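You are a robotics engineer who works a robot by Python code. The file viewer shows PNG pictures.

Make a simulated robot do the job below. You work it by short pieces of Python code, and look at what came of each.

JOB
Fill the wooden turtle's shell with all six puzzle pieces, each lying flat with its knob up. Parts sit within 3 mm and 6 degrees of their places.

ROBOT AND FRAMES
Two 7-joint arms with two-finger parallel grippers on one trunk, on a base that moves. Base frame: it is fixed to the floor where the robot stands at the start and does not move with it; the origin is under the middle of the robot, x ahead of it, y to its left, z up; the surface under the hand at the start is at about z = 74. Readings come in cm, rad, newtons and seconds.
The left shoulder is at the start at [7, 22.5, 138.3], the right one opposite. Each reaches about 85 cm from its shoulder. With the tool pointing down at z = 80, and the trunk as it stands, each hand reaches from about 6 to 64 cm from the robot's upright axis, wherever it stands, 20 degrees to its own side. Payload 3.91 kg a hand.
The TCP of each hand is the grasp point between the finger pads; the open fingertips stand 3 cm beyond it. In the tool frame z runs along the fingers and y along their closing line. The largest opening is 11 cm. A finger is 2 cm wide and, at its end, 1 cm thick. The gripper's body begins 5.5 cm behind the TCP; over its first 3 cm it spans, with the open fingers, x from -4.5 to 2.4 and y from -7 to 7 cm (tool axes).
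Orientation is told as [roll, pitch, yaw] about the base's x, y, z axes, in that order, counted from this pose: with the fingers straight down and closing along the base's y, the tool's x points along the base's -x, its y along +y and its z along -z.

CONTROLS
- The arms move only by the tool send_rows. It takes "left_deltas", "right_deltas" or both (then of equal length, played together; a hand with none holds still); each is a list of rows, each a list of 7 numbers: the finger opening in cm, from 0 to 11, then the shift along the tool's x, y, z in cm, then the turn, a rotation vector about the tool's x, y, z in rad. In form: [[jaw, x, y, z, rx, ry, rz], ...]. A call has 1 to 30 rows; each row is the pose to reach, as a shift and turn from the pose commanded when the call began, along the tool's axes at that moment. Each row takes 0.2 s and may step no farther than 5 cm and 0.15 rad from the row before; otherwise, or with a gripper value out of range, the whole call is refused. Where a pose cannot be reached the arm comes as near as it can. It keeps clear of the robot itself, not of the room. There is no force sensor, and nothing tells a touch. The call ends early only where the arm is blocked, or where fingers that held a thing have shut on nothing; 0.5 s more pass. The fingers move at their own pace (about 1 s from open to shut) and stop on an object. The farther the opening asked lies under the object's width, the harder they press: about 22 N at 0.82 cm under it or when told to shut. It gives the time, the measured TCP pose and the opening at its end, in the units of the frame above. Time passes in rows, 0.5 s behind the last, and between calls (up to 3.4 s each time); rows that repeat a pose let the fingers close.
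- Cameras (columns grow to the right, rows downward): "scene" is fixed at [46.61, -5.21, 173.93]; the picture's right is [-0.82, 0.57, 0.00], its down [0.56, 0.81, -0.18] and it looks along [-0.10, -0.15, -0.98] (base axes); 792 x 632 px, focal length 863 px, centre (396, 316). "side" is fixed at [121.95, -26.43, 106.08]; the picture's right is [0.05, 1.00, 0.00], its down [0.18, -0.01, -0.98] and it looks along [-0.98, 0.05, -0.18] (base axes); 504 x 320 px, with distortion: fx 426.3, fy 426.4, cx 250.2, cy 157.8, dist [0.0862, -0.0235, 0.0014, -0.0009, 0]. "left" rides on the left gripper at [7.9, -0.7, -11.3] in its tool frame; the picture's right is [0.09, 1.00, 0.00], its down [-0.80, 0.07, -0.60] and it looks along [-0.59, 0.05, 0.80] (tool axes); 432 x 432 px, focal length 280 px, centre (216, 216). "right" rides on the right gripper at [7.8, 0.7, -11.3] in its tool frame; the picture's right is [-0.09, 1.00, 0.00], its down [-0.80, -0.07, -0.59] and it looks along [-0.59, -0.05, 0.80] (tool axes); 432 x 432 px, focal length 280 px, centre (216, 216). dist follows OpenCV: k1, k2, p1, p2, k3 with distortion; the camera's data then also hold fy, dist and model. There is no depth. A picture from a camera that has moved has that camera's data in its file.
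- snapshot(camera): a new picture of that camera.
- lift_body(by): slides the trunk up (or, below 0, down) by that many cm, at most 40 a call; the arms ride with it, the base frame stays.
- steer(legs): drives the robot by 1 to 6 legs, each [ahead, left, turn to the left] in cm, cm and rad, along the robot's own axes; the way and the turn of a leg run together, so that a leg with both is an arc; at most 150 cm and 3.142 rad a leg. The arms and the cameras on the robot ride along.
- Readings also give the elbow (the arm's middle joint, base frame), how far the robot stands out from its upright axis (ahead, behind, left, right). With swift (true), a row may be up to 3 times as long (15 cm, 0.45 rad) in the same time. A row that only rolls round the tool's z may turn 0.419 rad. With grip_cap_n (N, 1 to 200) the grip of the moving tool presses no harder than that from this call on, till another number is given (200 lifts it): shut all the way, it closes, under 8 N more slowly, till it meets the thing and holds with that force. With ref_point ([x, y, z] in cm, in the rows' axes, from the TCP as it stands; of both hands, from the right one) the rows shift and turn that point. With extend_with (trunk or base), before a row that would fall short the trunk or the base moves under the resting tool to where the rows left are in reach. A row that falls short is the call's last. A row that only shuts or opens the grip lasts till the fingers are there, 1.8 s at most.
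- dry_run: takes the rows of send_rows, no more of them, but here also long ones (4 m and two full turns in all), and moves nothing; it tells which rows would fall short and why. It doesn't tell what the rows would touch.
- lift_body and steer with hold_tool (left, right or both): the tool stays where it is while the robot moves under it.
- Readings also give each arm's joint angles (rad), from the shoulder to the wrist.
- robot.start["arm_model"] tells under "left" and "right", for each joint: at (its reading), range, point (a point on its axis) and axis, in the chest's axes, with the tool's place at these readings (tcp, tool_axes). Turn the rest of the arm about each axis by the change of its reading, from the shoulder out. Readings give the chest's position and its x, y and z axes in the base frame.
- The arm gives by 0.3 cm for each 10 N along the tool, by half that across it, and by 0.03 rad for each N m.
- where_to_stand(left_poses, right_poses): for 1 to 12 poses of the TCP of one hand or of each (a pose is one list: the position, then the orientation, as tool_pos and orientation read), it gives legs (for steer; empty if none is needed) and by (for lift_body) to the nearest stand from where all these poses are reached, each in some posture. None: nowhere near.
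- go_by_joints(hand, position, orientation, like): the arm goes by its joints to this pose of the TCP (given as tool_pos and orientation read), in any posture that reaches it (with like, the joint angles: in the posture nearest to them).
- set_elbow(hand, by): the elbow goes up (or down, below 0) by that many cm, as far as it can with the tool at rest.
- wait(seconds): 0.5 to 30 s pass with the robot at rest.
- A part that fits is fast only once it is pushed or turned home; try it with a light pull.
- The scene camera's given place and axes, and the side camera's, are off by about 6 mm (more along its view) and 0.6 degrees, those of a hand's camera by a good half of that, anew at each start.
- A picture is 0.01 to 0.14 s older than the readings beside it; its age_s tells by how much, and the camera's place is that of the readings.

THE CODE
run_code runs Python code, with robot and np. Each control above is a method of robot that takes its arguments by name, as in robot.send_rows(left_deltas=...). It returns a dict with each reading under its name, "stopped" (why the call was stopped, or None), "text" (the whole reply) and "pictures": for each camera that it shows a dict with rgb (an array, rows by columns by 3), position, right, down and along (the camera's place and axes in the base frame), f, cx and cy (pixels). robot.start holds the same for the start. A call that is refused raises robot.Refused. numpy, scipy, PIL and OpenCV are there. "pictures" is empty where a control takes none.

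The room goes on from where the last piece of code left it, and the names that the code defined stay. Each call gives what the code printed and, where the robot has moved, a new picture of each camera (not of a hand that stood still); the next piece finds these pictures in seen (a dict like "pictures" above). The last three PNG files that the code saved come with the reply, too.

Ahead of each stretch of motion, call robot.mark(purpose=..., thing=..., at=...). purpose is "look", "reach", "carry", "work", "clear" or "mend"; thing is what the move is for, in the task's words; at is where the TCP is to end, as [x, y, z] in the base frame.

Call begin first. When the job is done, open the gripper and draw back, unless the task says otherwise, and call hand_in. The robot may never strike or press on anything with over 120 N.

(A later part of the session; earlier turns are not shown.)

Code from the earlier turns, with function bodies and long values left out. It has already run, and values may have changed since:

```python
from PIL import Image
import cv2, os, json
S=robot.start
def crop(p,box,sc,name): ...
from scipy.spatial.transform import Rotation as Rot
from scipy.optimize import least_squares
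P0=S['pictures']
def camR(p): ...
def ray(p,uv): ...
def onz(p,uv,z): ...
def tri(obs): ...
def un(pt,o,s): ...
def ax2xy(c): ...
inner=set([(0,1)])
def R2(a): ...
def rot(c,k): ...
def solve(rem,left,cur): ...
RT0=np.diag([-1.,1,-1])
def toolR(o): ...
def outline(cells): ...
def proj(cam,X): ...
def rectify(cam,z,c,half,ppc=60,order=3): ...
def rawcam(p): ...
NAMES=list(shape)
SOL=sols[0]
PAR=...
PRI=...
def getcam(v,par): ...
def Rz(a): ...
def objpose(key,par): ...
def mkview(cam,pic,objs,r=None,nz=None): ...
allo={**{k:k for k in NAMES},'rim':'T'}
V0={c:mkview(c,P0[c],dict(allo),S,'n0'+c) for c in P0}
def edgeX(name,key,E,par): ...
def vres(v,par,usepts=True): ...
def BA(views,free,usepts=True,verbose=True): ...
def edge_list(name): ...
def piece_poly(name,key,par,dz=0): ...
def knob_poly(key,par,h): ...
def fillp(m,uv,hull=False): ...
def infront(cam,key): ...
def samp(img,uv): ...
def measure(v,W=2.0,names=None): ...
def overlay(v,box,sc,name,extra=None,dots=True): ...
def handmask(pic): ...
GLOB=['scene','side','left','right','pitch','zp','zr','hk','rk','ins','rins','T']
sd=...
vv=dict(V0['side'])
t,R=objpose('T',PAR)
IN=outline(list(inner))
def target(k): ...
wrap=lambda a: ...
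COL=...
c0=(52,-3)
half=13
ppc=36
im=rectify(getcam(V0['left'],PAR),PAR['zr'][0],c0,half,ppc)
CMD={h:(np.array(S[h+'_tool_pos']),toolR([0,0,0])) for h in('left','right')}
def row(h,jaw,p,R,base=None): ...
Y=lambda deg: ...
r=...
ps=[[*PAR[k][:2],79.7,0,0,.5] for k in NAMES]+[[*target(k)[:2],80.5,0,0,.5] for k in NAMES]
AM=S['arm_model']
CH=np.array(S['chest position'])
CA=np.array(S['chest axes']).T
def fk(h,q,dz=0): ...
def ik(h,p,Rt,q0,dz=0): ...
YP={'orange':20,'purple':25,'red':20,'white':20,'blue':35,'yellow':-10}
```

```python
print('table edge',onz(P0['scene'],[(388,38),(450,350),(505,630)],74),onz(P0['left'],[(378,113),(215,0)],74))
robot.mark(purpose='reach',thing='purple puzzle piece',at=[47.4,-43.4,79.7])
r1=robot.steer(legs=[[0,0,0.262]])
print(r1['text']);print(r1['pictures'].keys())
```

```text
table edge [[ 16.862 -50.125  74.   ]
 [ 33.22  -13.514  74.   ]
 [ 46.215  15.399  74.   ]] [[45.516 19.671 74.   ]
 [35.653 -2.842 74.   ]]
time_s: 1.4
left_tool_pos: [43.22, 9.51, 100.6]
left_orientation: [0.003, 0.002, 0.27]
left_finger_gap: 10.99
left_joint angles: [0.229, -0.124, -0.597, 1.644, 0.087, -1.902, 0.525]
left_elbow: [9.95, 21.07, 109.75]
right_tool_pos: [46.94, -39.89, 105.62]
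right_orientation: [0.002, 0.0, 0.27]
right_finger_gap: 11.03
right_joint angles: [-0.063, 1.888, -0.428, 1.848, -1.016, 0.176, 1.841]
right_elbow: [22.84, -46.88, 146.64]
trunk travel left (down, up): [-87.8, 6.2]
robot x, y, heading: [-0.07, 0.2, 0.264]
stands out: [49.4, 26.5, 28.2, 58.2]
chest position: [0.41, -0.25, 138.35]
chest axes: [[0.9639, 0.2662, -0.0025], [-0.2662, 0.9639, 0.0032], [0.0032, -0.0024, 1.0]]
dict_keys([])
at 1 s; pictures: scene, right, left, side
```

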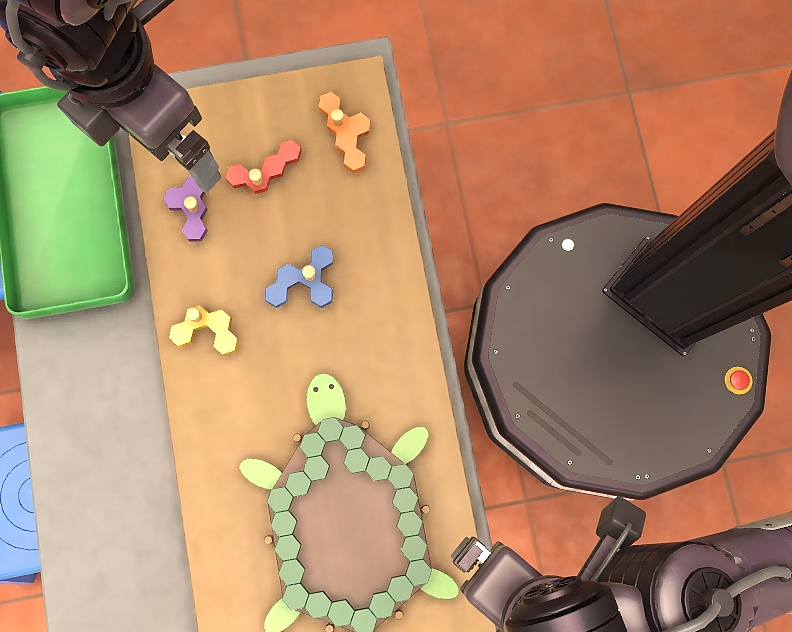

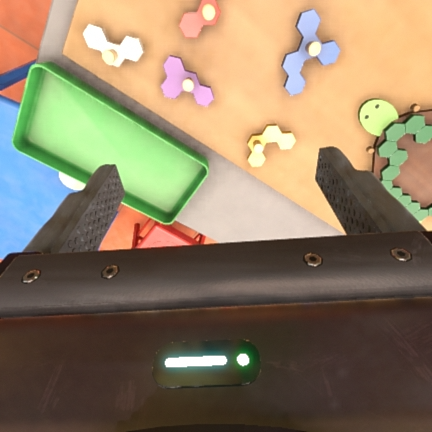

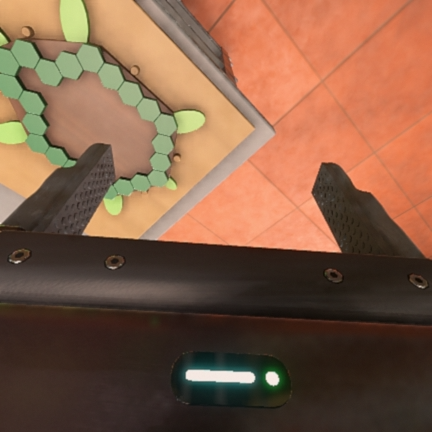

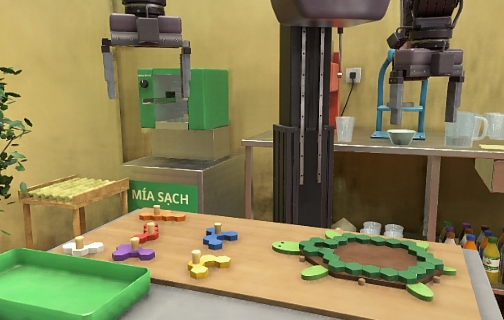

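```python
V1={c:mkview(c,seen[c],dict(allo) if c=='right' else {'rim':'T'},r1,'n1'+c) for c in('scene','left','right')}
for c in('left','right'): V1[c]['mask']=handmask(seen[c])
VIEWS=list(V0.values())+list(V1.values())
for W in(3,2,1.5):
    for v in V1.values(): measure(v,W)
    BA(VIEWS,GLOB+NAMES+[v['nz'] for v in VIEWS if 'nz' in v],usepts=False,verbose=2*(W<2))
overlay(V1['right'],(60,0,432,240),3.5,'a.png')
for h in('left','right'):
    for v in (V0[h],V1[h]): print(h,v['tR'].T@(v['C0']-v['tp']),np.round(Rot.from_matrix(v['tR'].T@v['R0']).as_rotvec(),4).tolist())
CMD={h:(np.array(r1[h+'_tool_pos']),toolR(r1[h+'_orientation'])) for h in('left','right')}
print(robot.dry_run(left_deltas=[row('left',11,[30,38,110],Y(35))],right_deltas=[row('right',4,[47.4,-43.4,105.6],Y(25))])['text'])
```

```text
scene [0.5897, 0.293, 0.2179, 0.0025, 0.0078, -0.0023] +- [0.219, 0.185, 0.297, 0.001, 0.002, 0.002]
side [-0.2585, 0.004, 0.9281, 0.0025, 0.0045, 0.005] +- [0.264, 0.239, 0.414, 0.001, 0.002, 0.001]
left [0.0246, 0.1891, 0.4696, -0.0027, -0.0014, 0.0] +- [0.13, 0.156, 0.197, 0.002, 0.002, 0.002]
right [0.0364, 0.1756, -0.0368, 0.0031, -0.0011, -0.0007] +- [0.181, 0.166, 0.197, 0.002, 0.002, 0.002]
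pitch [2.5921] +- [0.01]
zp [76.2944] +- [0.258]
zr [77.0223] +- [0.257]
hk [1.9528] +- [0.016]
rk [0.7232] +- [0.005]
ins [0.0631] +- [0.003]
rins [0.0582] +- [0.002]
T [48.6325, -12.6997, 0.1076] +- [0.174, 0.132, 0.002]
white [46.0037, -53.3055, -2.1834] +- [0.198, 0.209, 0.004]
purple [47.4951, -43.3123, -2.136] +- [0.191, 0.18, 0.004]
red [39.4849, -41.9404, -0.8569] +- [0.171, 0.172, 0.003]
orange [27.5506, -42.7338, -1.7632] +- [0.153, 0.17, 0.003]
blue [40.7407, -28.8016, -2.6993] +- [0.161, 0.142, 0.003]
yellow [54.1597, -32.089, 0.2529] +- [0.199, 0.159, 0.004]
n0right [0.026, 0.002, -0.0255, -0.0006, -0.0013, -0.0007] +- [0.028, 0.028, 0.026, 0.001, 0.001, 0.001]
n0left [-0.0139, -0.0165, 0.0009, -0.0005, 0.0002, -0.001] +- [0.027, 0.028, 0.026, 0.001, 0.001, 0.001]
n1left [0.0128, 0.0214, -0.0021, 0.0005, -0.0003, 0.0009] +- [0.027, 0.028, 0.026, 0.001, 0.001, 0.001]
n1right [-0.0228, -0.0081, 0.0273, 0.0001, 0.0017, 0.0007] +- [0.028, 0.028, 0.026, 0.001, 0.001, 0.001]
med res [('scene', 457, 0.39), ('right', 217, 0.38), ('left', 229, 0.52), ('side', 429, 0.26), ('scene', 214, 0.5), ('left', 176, 0.43), ('right', 283, 0.61)]
left [  7.883  -0.717 -11.326] [-0.5142, -0.471, 1.4269]
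left [  7.825  -0.453 -11.186] [-0.5138, -0.4721, 1.4288]
right [  7.852   0.662 -11.472] [-0.4814, -0.5235, 1.5971]
right [  7.786   0.756 -11.419] [-0.4808, -0.5251, 1.6002]
left hand would fall short: row 1 (row 1: the arm would meet the robot's body; short by 24.6 cm and 0.262 rad; another posture of the arm reaches the last pose; with extend_with the robot looks for a place from which the rows are in reach)
at 1 s; pictures: scene, side, a.png
```

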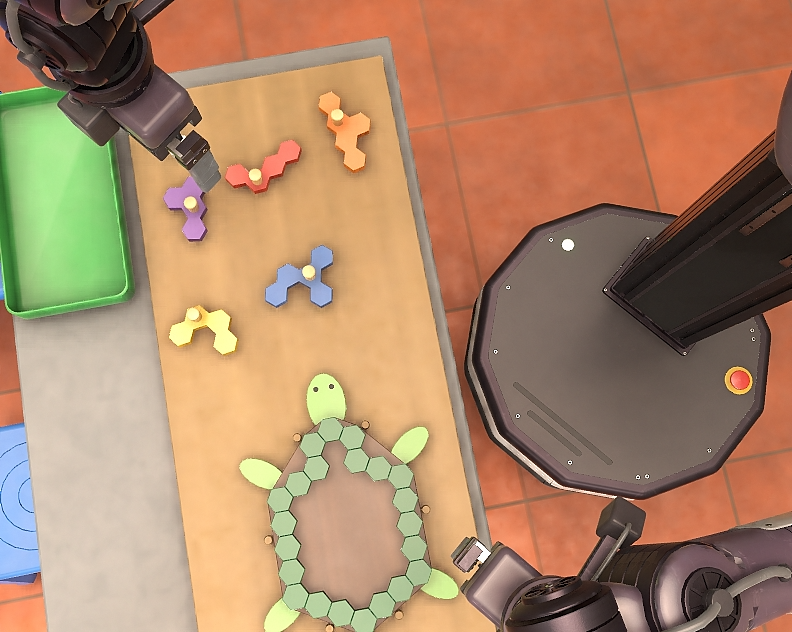

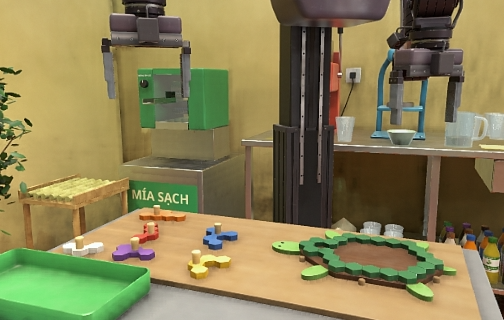

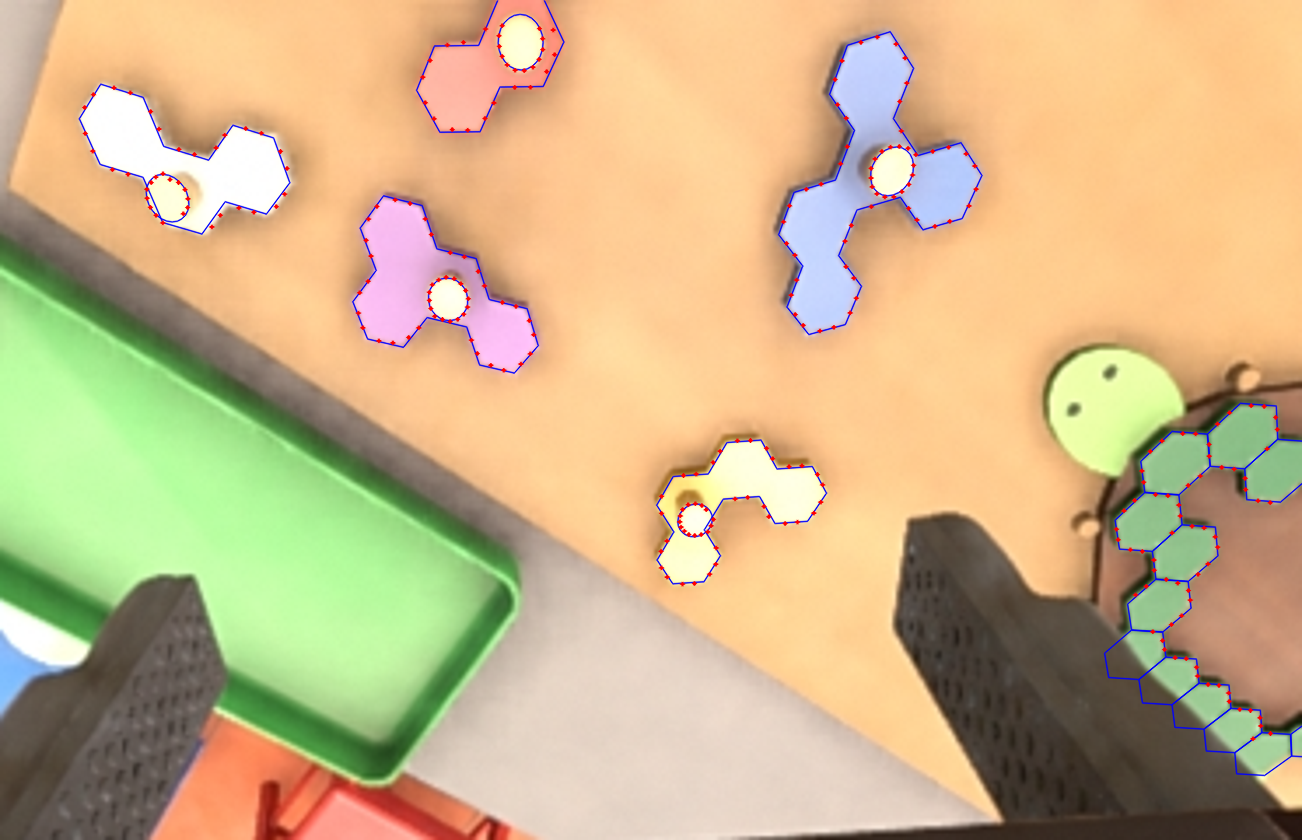

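```python
NZ=np.array([.08,.08,.08,.002,.002,.002])
for k in list(PRI):
    if k[0]=='n': PRI[k]=(np.zeros(6),NZ)
for p,y in (([35,38,101],35),([38,38,104],35),([38,38,108],35),([35,45,108],45),([40,35,110],15),([32,42,104],40)):
    print(p,y,robot.dry_run(left_deltas=[row('left',11,p,Y(y))])['text'])
s1=robot.snapshot(camera='right')['pictures']['right'];print(s1['position'],seen['right']['position'] if 'right' in seen else None,V1['right']['C0'])
```

```text
[35, 38, 101] 35 left hand would fall short: row 1 (row 1: the arm would meet the robot's body; short by 19.8 cm and 0.227 rad; another posture of the arm reaches the last pose; with extend_with the robot looks for a place from which the rows are in reach)
[38, 38, 104] 35 left hand would fall short: row 1 (row 1: the arm would meet the robot's body; short by 19.5 cm and 0.227 rad; another posture of the arm reaches the last pose; with extend_with the robot looks for a place from which the rows are in reach)
[38, 38, 108] 35 left hand would fall short: row 1 (row 1: the arm would meet the robot's body; short by 24.7 cm and 0.279 rad; another posture of the arm reaches the last pose; with extend_with the robot looks for a place from which the rows are in reach)
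[35, 45, 108] 45 left hand would fall short: row 1 (row 1: the arm would meet the robot's body; short by 26.7 cm and 0.367 rad; another posture of the arm reaches the last pose; with extend_with the robot looks for a place from which the rows are in reach)
[40, 35, 110] 15 left hand would fall short: row 1 (row 1: the arm would meet the robot's body; short by 25.1 cm and 0.0 rad; another posture of the arm reaches the last pose; with extend_with the robot looks for a place from which the rows are in reach)
[32, 42, 104] 40 left hand would fall short: row 1 (row 1: the arm would meet the robot's body; short by 25.7 cm and 0.332 rad; another posture of the arm reaches the last pose; with extend_with the robot looks for a place from which the rows are in reach)
[ 39.24 -41.26 117.04] [ 39.24 -41.26 117.04] [ 39.24 -41.26 117.04]
at 1 s; pictures: scene, side
```

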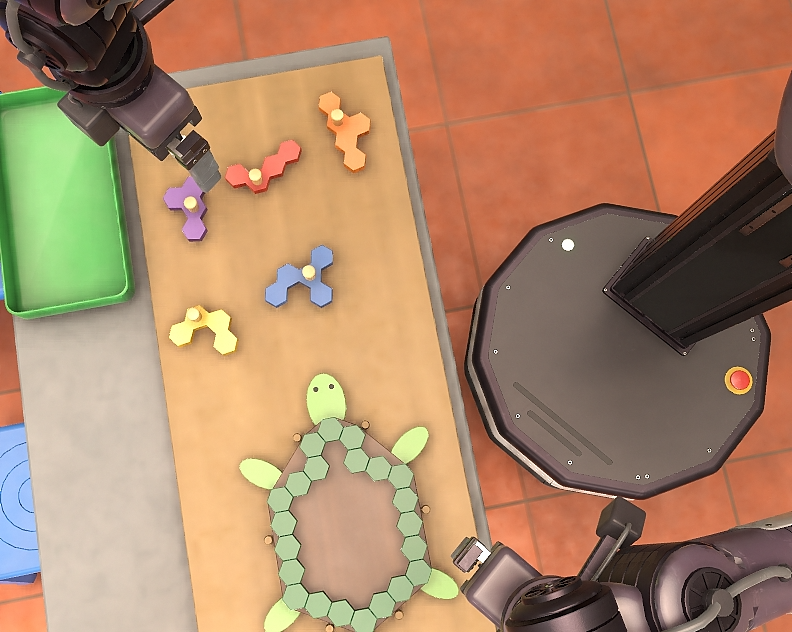

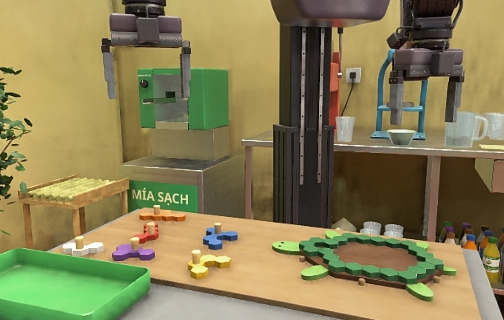

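```python
for p,y in (([38,38,101],65),([38,38,104],70),([38,38,108],75),([38,38,110],90),([35,42,108],80),([35,42,110],90)):
    print(p,y,robot.dry_run(left_deltas=[row('left',11,p,Y(y))])['text'])
```

```text
[38, 38, 101] 65 every row is in reach
[38, 38, 104] 70 left hand would fall short: row 1 (row 1: joint 6 at its end (1 is at the shoulder); short by 1.1 cm and 0.035 rad; another posture of the arm reaches the last pose; with extend_with the robot looks for a place from which the rows are in reach)
[38, 38, 108] 75 left hand would fall short: row 1 (row 1: joint 6 at its end (1 is at the shoulder); short by 16.1 cm and 0.559 rad; another posture of the arm reaches the last pose; with extend_with the robot looks for a place from which the rows are in reach)
[38, 38, 110] 90 left hand would fall short: row 1 (row 1: joint 6 at its end (1 is at the shoulder); short by 19.9 cm and 0.838 rad; another posture of the arm reaches the last pose; with extend_with the robot looks for a place from which the rows are in reach)
[35, 42, 108] 80 left hand would fall short: row 1 (row 1: joint 6 at its end (1 is at the shoulder); short by 19.4 cm and 0.628 rad; another posture of the arm reaches the last pose; with extend_with the robot looks for a place from which the rows are in reach)
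[35, 42, 110] 90 left hand would fall short: row 1 (row 1: joint 6 at its end (1 is at the shoulder); short by 23.2 cm and 0.855 rad; another posture of the arm reaches the last pose; with extend_with the robot looks for a place from which the rows are in reach)
at 1 s; pictures: scene, side
```

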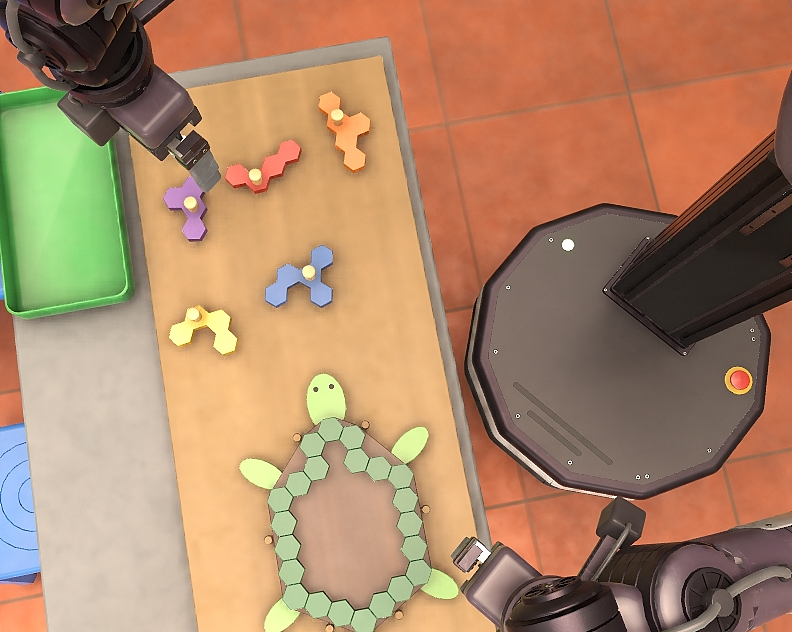

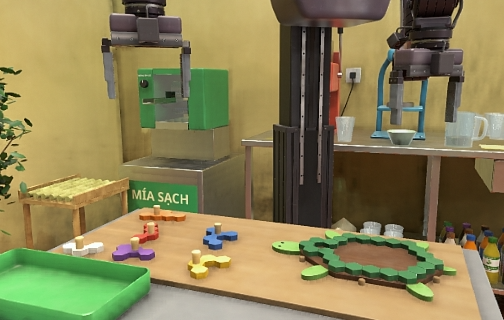

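```python
CMD={h:(np.array(r1[h+'_tool_pos']),toolR([0,0,.27])) for h in('left','right')}
def ease(n):
    t=np.arange(1,n+1)/n; return .5*t+.5*(1-np.cos(np.pi*t))/2
def line(h,p,R,n=None,vmax=4.5,wmax=.14):
    p0,R0=CMD[h];p=np.array(p,float);w=Rot.from_matrix(R@R0.T).as_rotvec()
    if n is None: n=max(2,int(np.ceil(1.29*max(np.linalg.norm(p-p0)/vmax,np.linalg.norm(w)/wmax))))
    return [(p0+s*(p-p0),Rot.from_rotvec(w*s).as_matrix()@R0) for s in ease(n)]
LOG=[]
def send(jaw=None,right=None,left=None,**kw):
    a={}
    if right is not None:
        js=jaw if np.ndim(jaw) else [jaw]*len(right)
        a['right_deltas']=[row('right',j,p,R) for j,(p,R) in zip(js,right)]
    if left is not None: a['left_deltas']=[row('left',11,p,R) for p,R in left]
    r=robot.send_rows(**a,**kw)
    if right is not None: CMD['right']=right[-1]
    if left is not None: CMD['left']=left[-1]
    rep(r);return r
def eul(R): return Rot.from_matrix(R@RT0).as_euler('xyz')
def rep(r):
    global RR
    RR=r;p,R=CMD['right']
    e=np.r_[np.array(r['right_tool_pos'])-p,Rot.from_matrix(toolR(r['right_orientation'])@R.T).as_rotvec()]
    LOG.append((r['time_s'],p.copy(),R.copy(),e))
    print('t',r['time_s'],'stopped',r['stopped'],'pos',r['right_tool_pos'],r['right_orientation'],'gap',r['right_finger_gap'],'err',e,'\n   q',r['right_joint angles'],'chest',r['chest position'])
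    for k in r:
        if 'short' in k or 'block' in k: print(k,r[k])
robot.mark(purpose='reach',thing='purple puzzle piece',at=[47.5,-43.3,79.7])
L=line('left',[38,38,101],Y(65))
r2=send(4.0,right=line('right',[*PAR['purple'][:2],105.62],Y(35),len(L)),left=L)
print(r2['text'],r2['pictures'].keys())
```

```text
t 4.4 stopped None pos [47.22, -43.15, 105.75] [0.003, 0.005, 0.609] gap 4.0 err [-0.275  0.162  0.13  -0.     0.006 -0.002] 
   q [-0.093, 1.941, -0.483, 1.768, -0.937, 0.255, 1.436] chest [0.4, -0.21, 138.39]
time_s: 4.4
left_tool_pos: [37.94, 38.42, 101.05]
left_orientation: [0.001, 0.002, 1.129]
left_finger_gap: 10.99
left_joint angles: [0.127, 0.113, -0.009, 1.815, 0.309, -1.958, 0.567]
left_elbow: [5.36, 28.66, 109.13]
right_tool_pos: [47.22, -43.15, 105.75]
right_orientation: [0.003, 0.005, 0.609]
right_finger_gap: 4.0
right_joint angles: [-0.093, 1.941, -0.483, 1.768, -0.937, 0.255, 1.436]
right_elbow: [22.86, -46.3, 148.06]
left joints allow a turn about the tool's z of: [0.0, -2.618]
right joints allow a turn about the tool's z of: [1.571, -4.887]
trunk travel left (down, up): [-87.8, 6.2]
robot x, y, heading: [-0.07, 0.2, 0.264]
stands out: [53.0, 26.5, 32.3, 60.3]
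chest position: [0.4, -0.21, 138.39]
chest axes: [[0.9639, 0.2661, -0.0028], [-0.2661, 0.9639, 0.0015], [0.003, -0.0007, 1.0]] dict_keys([])
at 4 s; pictures: scene, right, left, side
```

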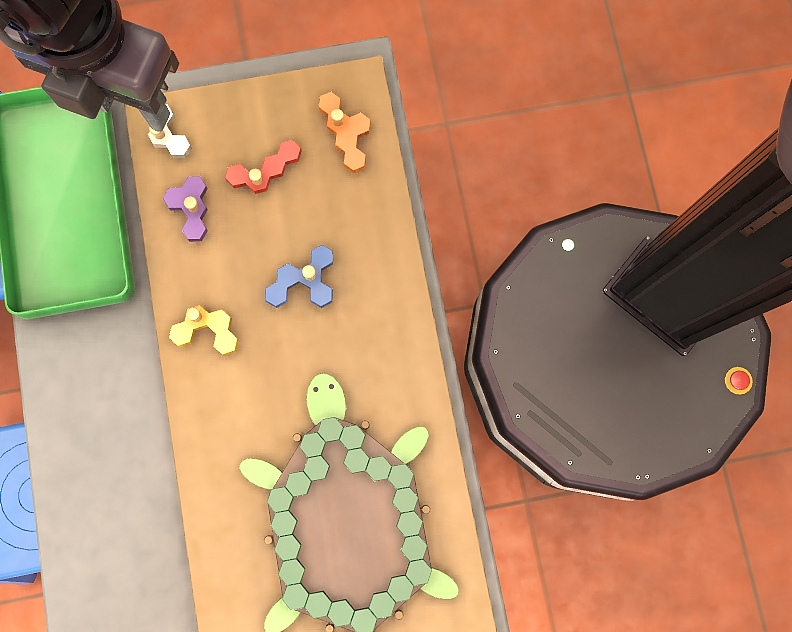

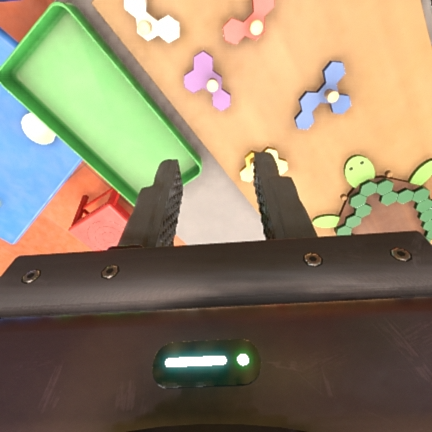

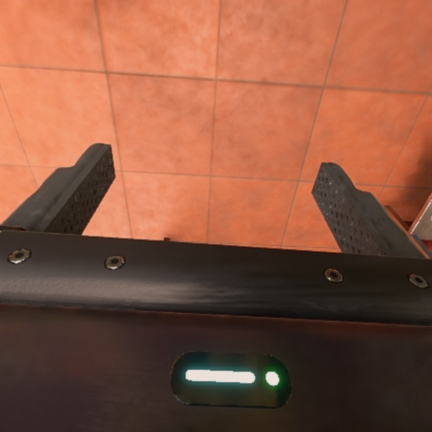

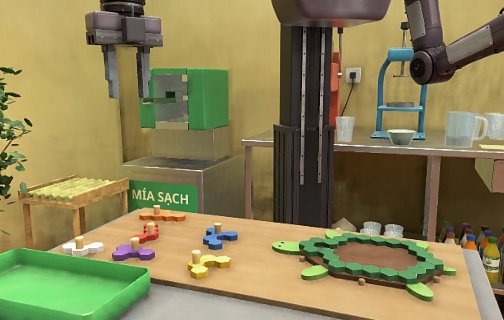

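```python
cur=dict(allo)
def addview(r,objs=None,cam='right'):
    pic=robot.snapshot(camera=cam)['pictures'][cam]
    v=mkview(cam,pic,dict(objs or cur),r,'n%d'%(len(VIEWS)+10))
    if 'nz' in v: PRI[v['nz']]=(np.zeros(6),NZ);v['mask']=handmask(pic);v['cmd']=CMD['right']
    VIEWS.append(v);return v
v2=addview(r2)
r3=robot.lift_body(by=-20)
CMD={h:(CMD[h][0]+[0,0,-20],CMD[h][1]) for h in CMD}
rep(r3)
v3=addview(r3)
for W in(4,2,1.5):
    for v in (v2,v3): measure(v,W)
    BA(VIEWS,GLOB+NAMES+[v['nz'] for v in VIEWS if 'nz' in v],usepts=False,verbose=2*(W<2))
overlay(v3,(0,0,432,260),3,'a.png')
for v in (v2,v3): print(v['tR'].T@(v['C0']-v['tp']),np.round(Rot.from_matrix(v['tR'].T@v['R0']).as_rotvec(),4).tolist())
```

```text
t 7.3 stopped None pos [47.17, -43.19, 86.01] [0.003, 0.005, 0.609] gap 4.0 err [-0.325  0.122  0.39  -0.     0.006 -0.002] 
   q [-0.093, 1.95, -0.485, 1.772, -0.932, 0.262, 1.44] chest [0.5, -0.08, 118.34]
scene [0.5124, 0.4172, 0.1843, 0.0031, 0.0071, -0.0041] +- [0.206, 0.179, 0.285, 0.001, 0.002, 0.002]
side [-0.1223, 0.0837, 0.6848, 0.0025, 0.0025, 0.0048] +- [0.246, 0.219, 0.299, 0.001, 0.003, 0.001]
left [0.0008, 0.241, 0.5655, -0.0027, -0.0008, -0.0015] +- [0.147, 0.158, 0.192, 0.002, 0.002, 0.002]
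right [0.0741, 0.265, 0.0133, 0.0008, -0.0014, -0.0028] +- [0.142, 0.153, 0.189, 0.002, 0.002, 0.002]
pitch [2.5938] +- [0.008]
zp [76.2327] +- [0.23]
zr [76.9551] +- [0.229]
hk [1.9537] +- [0.013]
rk [0.7286] +- [0.004]
ins [0.06] +- [0.002]
rins [0.055] +- [0.002]
T [48.7919, -12.7053, 0.1094] +- [0.133, 0.127, 0.002]
white [46.2488, -53.3618, -2.1801] +- [0.148, 0.156, 0.003]
purple [47.7114, -43.3572, -2.1334] +- [0.139, 0.138, 0.003]
red [39.6866, -41.995, -0.8554] +- [0.132, 0.134, 0.003]
orange [27.7446, -42.812, -1.7615] +- [0.134, 0.138, 0.003]
blue [40.9186, -28.8423, -2.6967] +- [0.125, 0.122, 0.003]
yellow [54.3597, -32.102, 0.2548] +- [0.14, 0.129, 0.004]
n0right [0.069, -0.0495, -0.079, -0.0003, -0.0003, -0.0004] +- [0.064, 0.064, 0.05, 0.001, 0.002, 0.001]
n0left [-0.0041, -0.017, 0.0013, -0.0001, -0.0005, -0.0007] +- [0.063, 0.062, 0.06, 0.002, 0.002, 0.001]
n1left [0.0344, 0.0307, -0.0104, -0.0002, 0.0002, 0.0008] +- [0.063, 0.064, 0.06, 0.002, 0.002, 0.001]
n1right [-0.0222, -0.0562, 0.0113, -0.0006, 0.0017, 0.0012] +- [0.055, 0.051, 0.046, 0.001, 0.002, 0.001]
n17 [-0.0458, 0.0638, 0.0944, 0.0021, -0.0001, 0.0011] +- [0.056, 0.052, 0.049, 0.001, 0.002, 0.001]
n18 [-0.0212, 0.0151, -0.011, -0.0015, -0.0008, -0.0016] +- [0.053, 0.051, 0.063, 0.001, 0.002, 0.001]
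med res [('scene', 457, 0.42), ('right', 217, 0.36), ('left', 229, 0.48), ('side', 429, 0.25), ('scene', 214, 0.53), ('left', 176, 0.42), ('right', 283, 0.62), ('right', 274, 0.63), ('right', 148, 0.45)]
[  7.729   0.606 -11.3  ] [-0.4804, -0.5279, 1.5965]
[  7.776   0.712 -11.279] [-0.484, -0.5284, 1.5959]
at 7 s; pictures: scene, right, left, side, a.png
```

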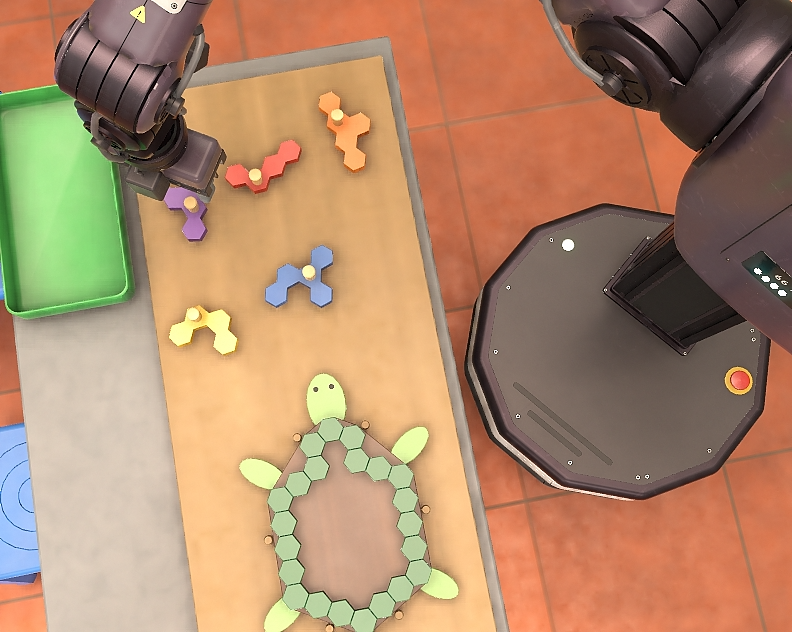

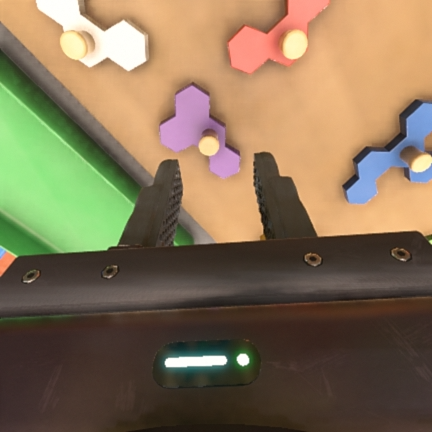

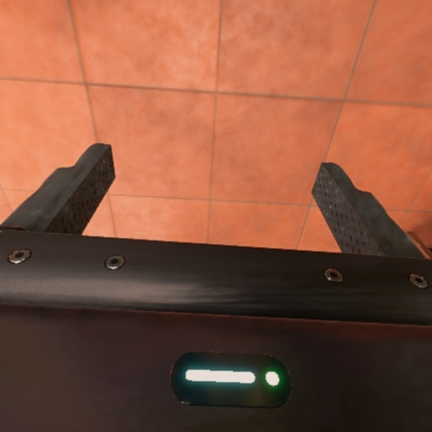

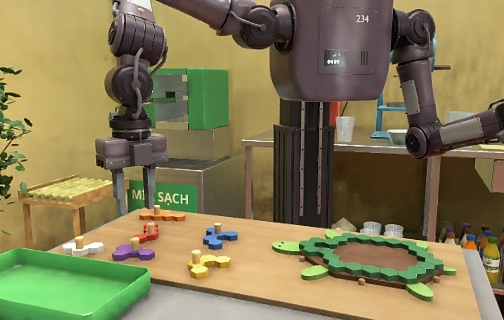

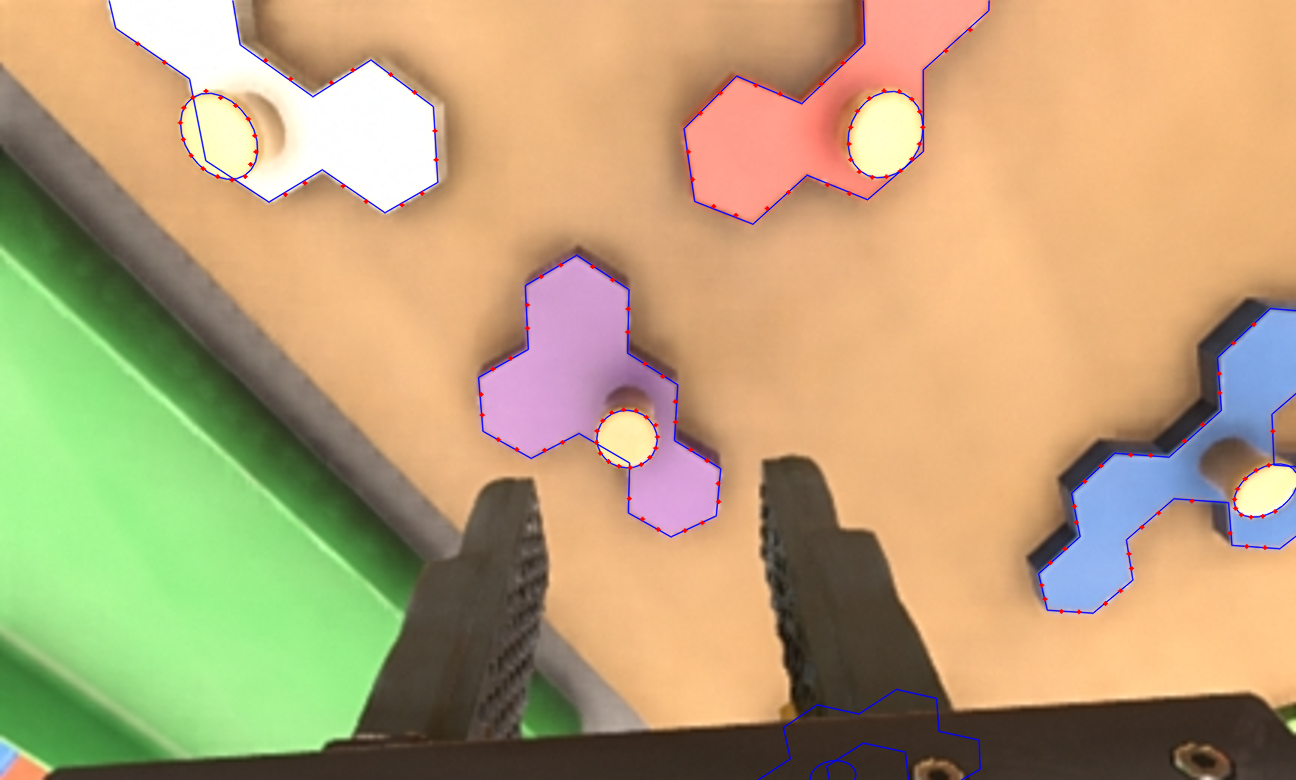

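```python
RV=[v for v in VIEWS if v['cam']=='right']
MT=np.mean([v['tR'].T@(v['C0']-v['tp']) for v in RV],0);MR=Rot.from_matrix([v['tR'].T@v['R0'] for v in RV]).mean().as_matrix();print(MT)
MT=np.array([7.8,.69,-11.32])
def toolcam(pic): return (MT+MR@PAR['right'][:3],MR@Rot.from_rotvec(PAR['right'][3:]).as_matrix(),pic)
tc=toolcam(v3['pic'])
for g,a,b in((11.0,(115.1,164.6),(319.6,148.6)),(11.0,(124,194.3),(315.4,178.6)),(4.0,(177.7,159.7),(254.3,153.3))):
    s=least_squares(lambda x:(proj(tc,np.array([x+[0,-g/2,0],x+[0,g/2,0]]))-[a,b]).ravel(),[0,0,3.]);print(g,s.x,s.fun)
def fingers(g): return [np.array([[1,s*g/2,-2],[1,s*g/2,3],[-1,s*g/2,3],[-1,s*g/2,-2]]) for s in(-1,1)]
def toolpose(v):
    C,R,_=getcam(v,PAR);c,r,_=toolcam(None);Rt=R@r.T;return C-Rt@c,Rt
tp,tR=toolpose(v3);print(tp,eul(tR))
overlay(v3,(130,110,330,250),6,'a.png',extra=[f@tR.T+tp for f in fingers(4)])
vs=mkview('side',seen['side'],dict(allo))
overlay(vs,(90,150,200,270),9,'b.png',extra=[f@tR.T+tp for f in fingers(4)])
tp0,tR0=toolpose(V1['right'])
overlay(V1['right'],(60,120,400,260),4,'c.png',extra=[f@tR0.T+tp0 for f in fingers(11)])
```

```text
[  7.786   0.684 -11.367]
11.0 [1.259 0.119 2.479] [ 0.016  0.203 -0.016 -0.195]
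11.0 [-0.552  0.108  2.417] [-0.055 -0.739  0.053  0.712]
4.0 [1.456 0.159 2.07 ] [-0.01  -0.127  0.01   0.125]
[ 47.181 -43.121  85.981] [0.001 0.002 0.608]
at 7 s; pictures: a.png, b.png, c.png
```

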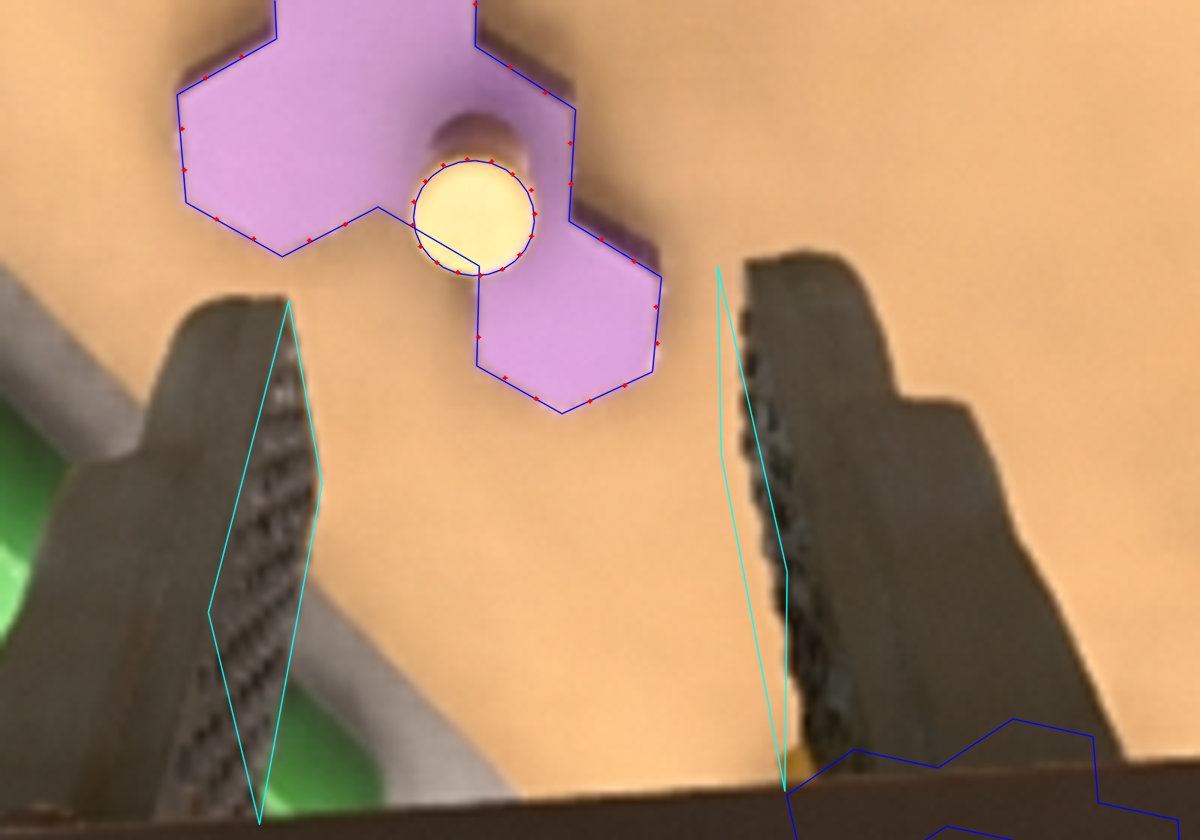

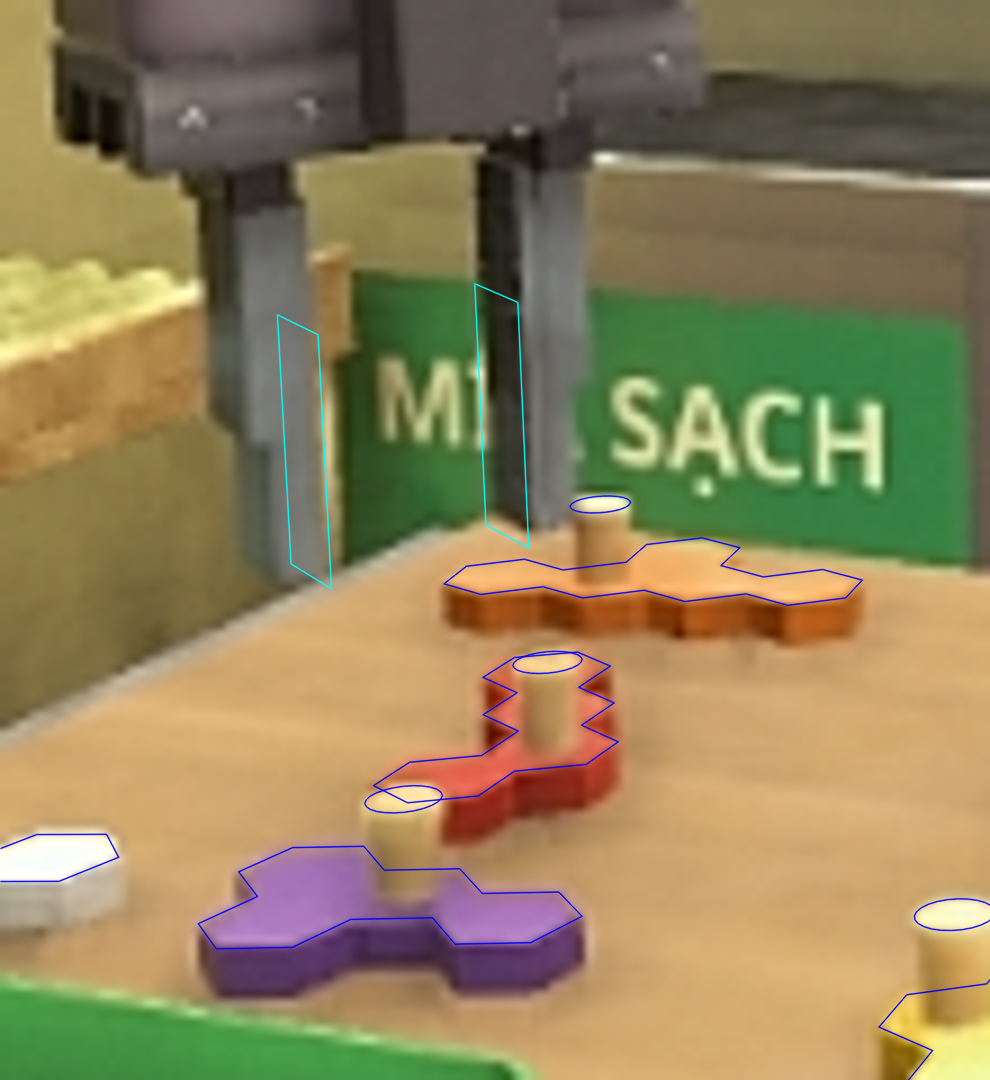

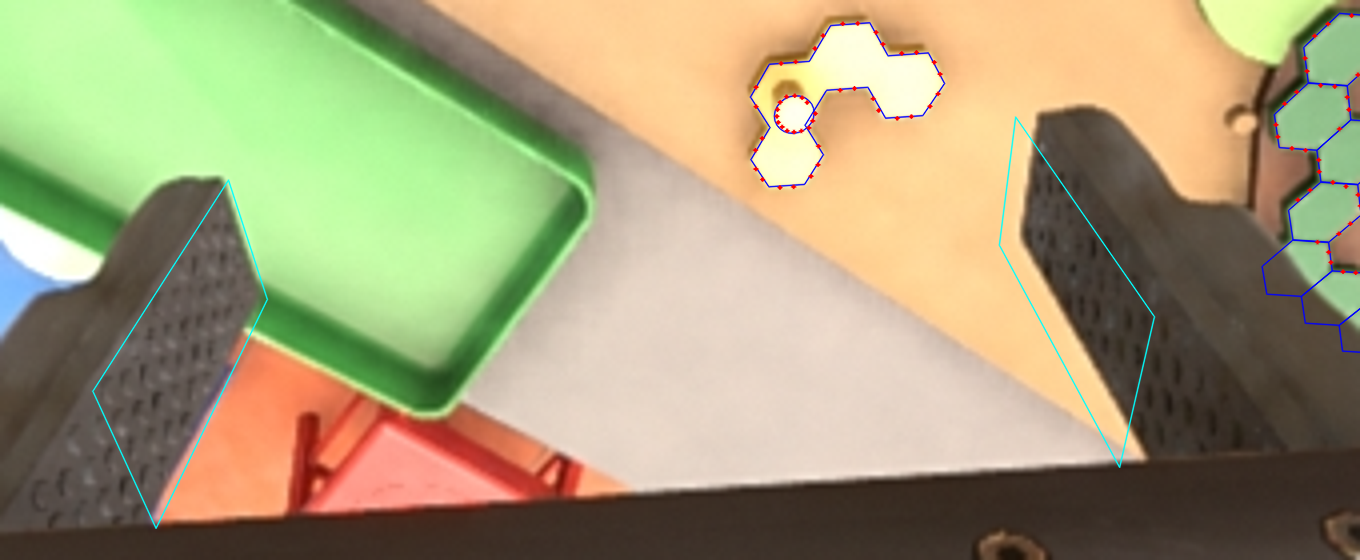

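```python
PRI['right']=(np.array([-.055,.27,.05,0,0,0]),np.array([.03,.1,.12,.005,.005,.005]))
PRI['pitch']=(np.array([2.6]),np.array([.01]))
def fullBA(verbose=True):
    keys=sorted({v['objs'][n] for v in VIEWS for n in v['edges']}-{'T'})
    return BA(VIEWS,GLOB+(['zq'] if any(k.endswith('_in') for k in keys) else [])+keys+[v['nz'] for v in VIEWS if 'nz' in v],usepts=False,verbose=verbose)
fullBA()
tp,tR=toolpose(v3);ERR=tp-CMD['right'][0];print(ERR)
goal=np.r_[PAR['purple'][:2],PAR['zp'][0]+3.45]
robot.mark(purpose='reach',thing='purple puzzle piece',at=goal.tolist())
r=send(3.2,right=line('right',goal-[ERR[0],ERR[1],.3],Y(35),5))
v4=addview(r)
def fitview(v,extra=(),Ws=(5,2.5,1.5)):
    for W in Ws:
        measure(v,W);BA([v],[v['nz']]+list(extra),usepts=False,verbose=2*(W==Ws[-1]))
    tp,tR=toolpose(v);print('tool',tp,eul(tR),'err vs cmd',tp-v['cmd'][0],Rot.from_matrix(tR@v['cmd'][1].T).as_rotvec());return tp,tR
tp,tR=fitview(v4);print('knob in tool',tR.T@(objpose('purple',PAR)[0]-tp))
overlay(v4,(0,0,432,260),3,'a.png')
```

```text
scene [0.4509, 0.4097, 0.0793, 0.0031, 0.0069, -0.0047] +- [0.193, 0.162, 0.189, 0.001, 0.002, 0.002]
side [-0.1354, 0.1272, 0.4908, 0.0025, 0.002, 0.0047] +- [0.225, 0.138, 0.207, 0.001, 0.003, 0.001]
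left [-0.0223, 0.2687, 0.5868, -0.0028, -0.0006, -0.0019] +- [0.125, 0.132, 0.132, 0.002, 0.002, 0.002]
right [-0.0506, 0.2972, 0.0379, 0.0008, -0.0009, -0.0031] +- [0.029, 0.088, 0.105, 0.002, 0.002, 0.002]
pitch [2.5982] +- [0.006]
zp [76.174] +- [0.137]
zr [76.8981] +- [0.138]
hk [1.9569] +- [0.012]
rk [0.7298] +- [0.003]
ins [0.0601] +- [0.002]
rins [0.0551] +- [0.002]
T [48.862, -12.7415, 0.11] +- [0.107, 0.094, 0.002]
blue [40.9844, -28.9096, -2.6961] +- [0.092, 0.069, 0.003]
orange [27.7958, -42.9097, -1.761] +- [0.097, 0.064, 0.003]
purple [47.796, -43.4451, -2.1329] +- [0.096, 0.067, 0.003]
red [39.7573, -42.0848, -0.8549] +- [0.093, 0.061, 0.003]
white [46.3362, -53.4669, -2.1795] +- [0.103, 0.073, 0.003]
yellow [54.4493, -32.168, 0.2553] +- [0.099, 0.077, 0.004]
med res [('scene', 457, 0.42), ('right', 217, 0.36), ('left', 229, 0.48), ('side', 429, 0.25), ('scene', 214, 0.52), ('left', 176, 0.42), ('right', 283, 0.62), ('right', 274, 0.63), ('right', 148, 0.45)]
[-0.334  0.18   0.338]
t 8.7 stopped None pos [47.93, -43.44, 79.34] [0.005, 0.005, 0.611] gap 3.22 err [-0.2    0.185  0.016  0.001  0.007  0.   ] 
   q [-0.389, 1.726, -0.192, 1.621, -0.983, 0.117, 1.333] chest [0.52, -0.11, 118.36]
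n19 [-0.1986, 0.1053, 0.0961, 0.0001, 0.0022, -0.0012] +- [0.006, 0.008, 0.015, 0.002, 0.002, 0.001]
med res [('right', 59, 0.78)]
tool [ 47.855 -43.413  79.32 ] [0.006 0.006 0.608] err vs cmd [-0.275  0.212 -0.004] [ 0.002  0.008 -0.003]
knob in tool [ 0.048 -0.012  3.147]
at 9 s; pictures: scene, right, side, a.png
```

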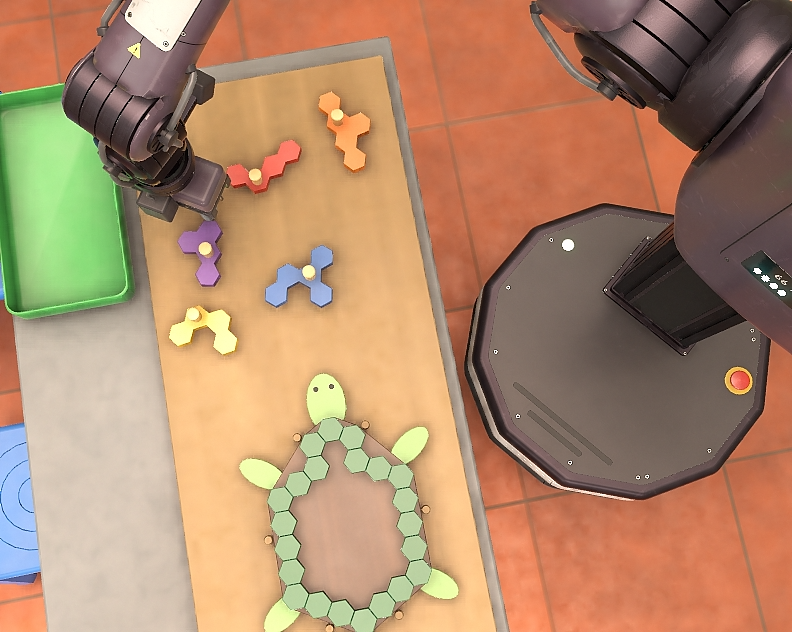

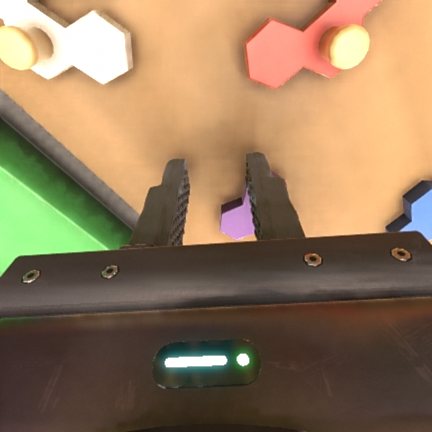

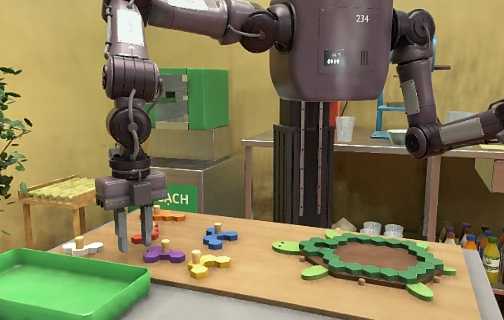

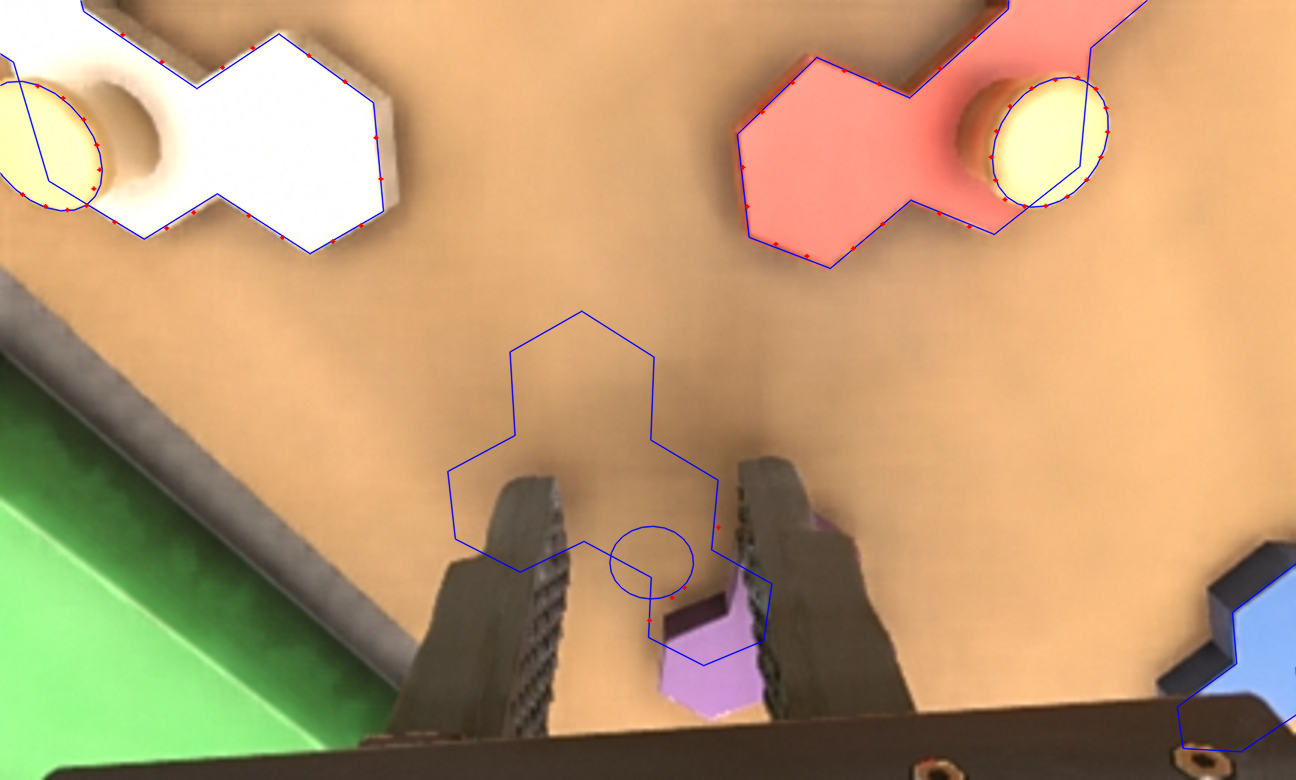

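```python
v4['objs'].pop('purple');v4['edges'].pop('purple',None)
tp,tR=fitview(v4)
vsn=addview(r,cam='scene');vsd=addview(r,cam='side')
def onz2(v,uv,z):
    C,R,p=getcam(v,PAR);d=R@np.r_[(np.array(uv)-[p['cx'],p['cy']])/p['f'],1];return C+d*(z-C[2])/d[2]
PAR['purple2']=np.r_[onz2(vsn,(205.5,248.5),78.13)[:2],PAR['purple'][2]]
cur['purple']='purple2'
vsn['objs']={k:cur[k] for k in cur if k!='white'};vsd['objs']={k:cur[k] for k in('purple','yellow','blue','rim')}
for W in(4,2,1.5):
    measure(vsn,W);BA([vsn],['purple2'],usepts=False,verbose=W<2)
print('moved',PAR['purple2']-PAR['purple'])
def checkmoved(v):
    for nm,key in v['objs'].items():
        if nm not in v['edges']: continue
        old=PAR[key].copy();BA([v],[key],usepts=False,verbose=False);print(nm,PAR[key]-old,len(v['edges'][nm]['u']));PAR[key]=old
checkmoved(vsn)
overlay(vsn,(130,150,350,370),5,'a.png')
overlay(vsd,(60,195,240,290),8,'b.png',extra=[f@tR.T+tp for f in fingers(3.2)]+[piece_poly('purple','purple',PAR)])
print(r['text'])
```

```text
n19 [-0.2009, 0.1098, 0.0992, 0.0002, 0.0017, -0.0009] +- [0.006, 0.009, 0.015, 0.002, 0.002, 0.001]
med res [('right', 55, 0.89)]
tool [ 47.852 -43.408  79.323] [0.006 0.005 0.608] err vs cmd [-0.277  0.217 -0.001] [ 0.002  0.008 -0.003]
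purple2 [49.2781, -37.8603, -2.1764] +- [0.011, 0.01, 0.005]
med res [('scene', 467, 0.46)]
moved [ 1.482  5.585 -0.044]
purple [-0. -0. -0.] 48
red [ 0.012 -0.002  0.001] 48
orange [ 0.002  0.002 -0.002] 52
blue [-0.005  0.004 -0.002] 58
yellow [ 0.011 -0.004  0.002] 47
rim [-0.001  0.001 -0.   ] 214
time_s: 8.7
left_tool_pos: [38.13, 38.44, 81.22]
left_orientation: [0.001, 0.002, 1.129]
left_finger_gap: 10.99
left_joint angles: [0.127, 0.113, -0.01, 1.815, 0.311, -1.96, 0.565]
left_elbow: [5.06, 28.22, 89.12]
right_tool_pos: [47.93, -43.44, 79.34]
right_orientation: [0.005, 0.005, 0.611]
right_finger_gap: 3.22
right_joint angles: [-0.389, 1.726, -0.192, 1.621, -0.983, 0.117, 1.333]
right_elbow: [24.1, -47.5, 121.18]
right joints allow a turn about the tool's z of: [1.745, -5.061]
trunk travel left (down, up): [-67.8, 26.2]
robot x, y, heading: [-0.07, 0.2, 0.264]
stands out: [53.0, 26.5, 32.3, 60.7]
chest position: [0.52, -0.11, 118.36]
chest axes: [[0.964, 0.2661, -0.003], [-0.2661, 0.964, 0.0017], [0.0033, -0.0009, 1.0]]
at 9 s; pictures: a.png, b.png
```

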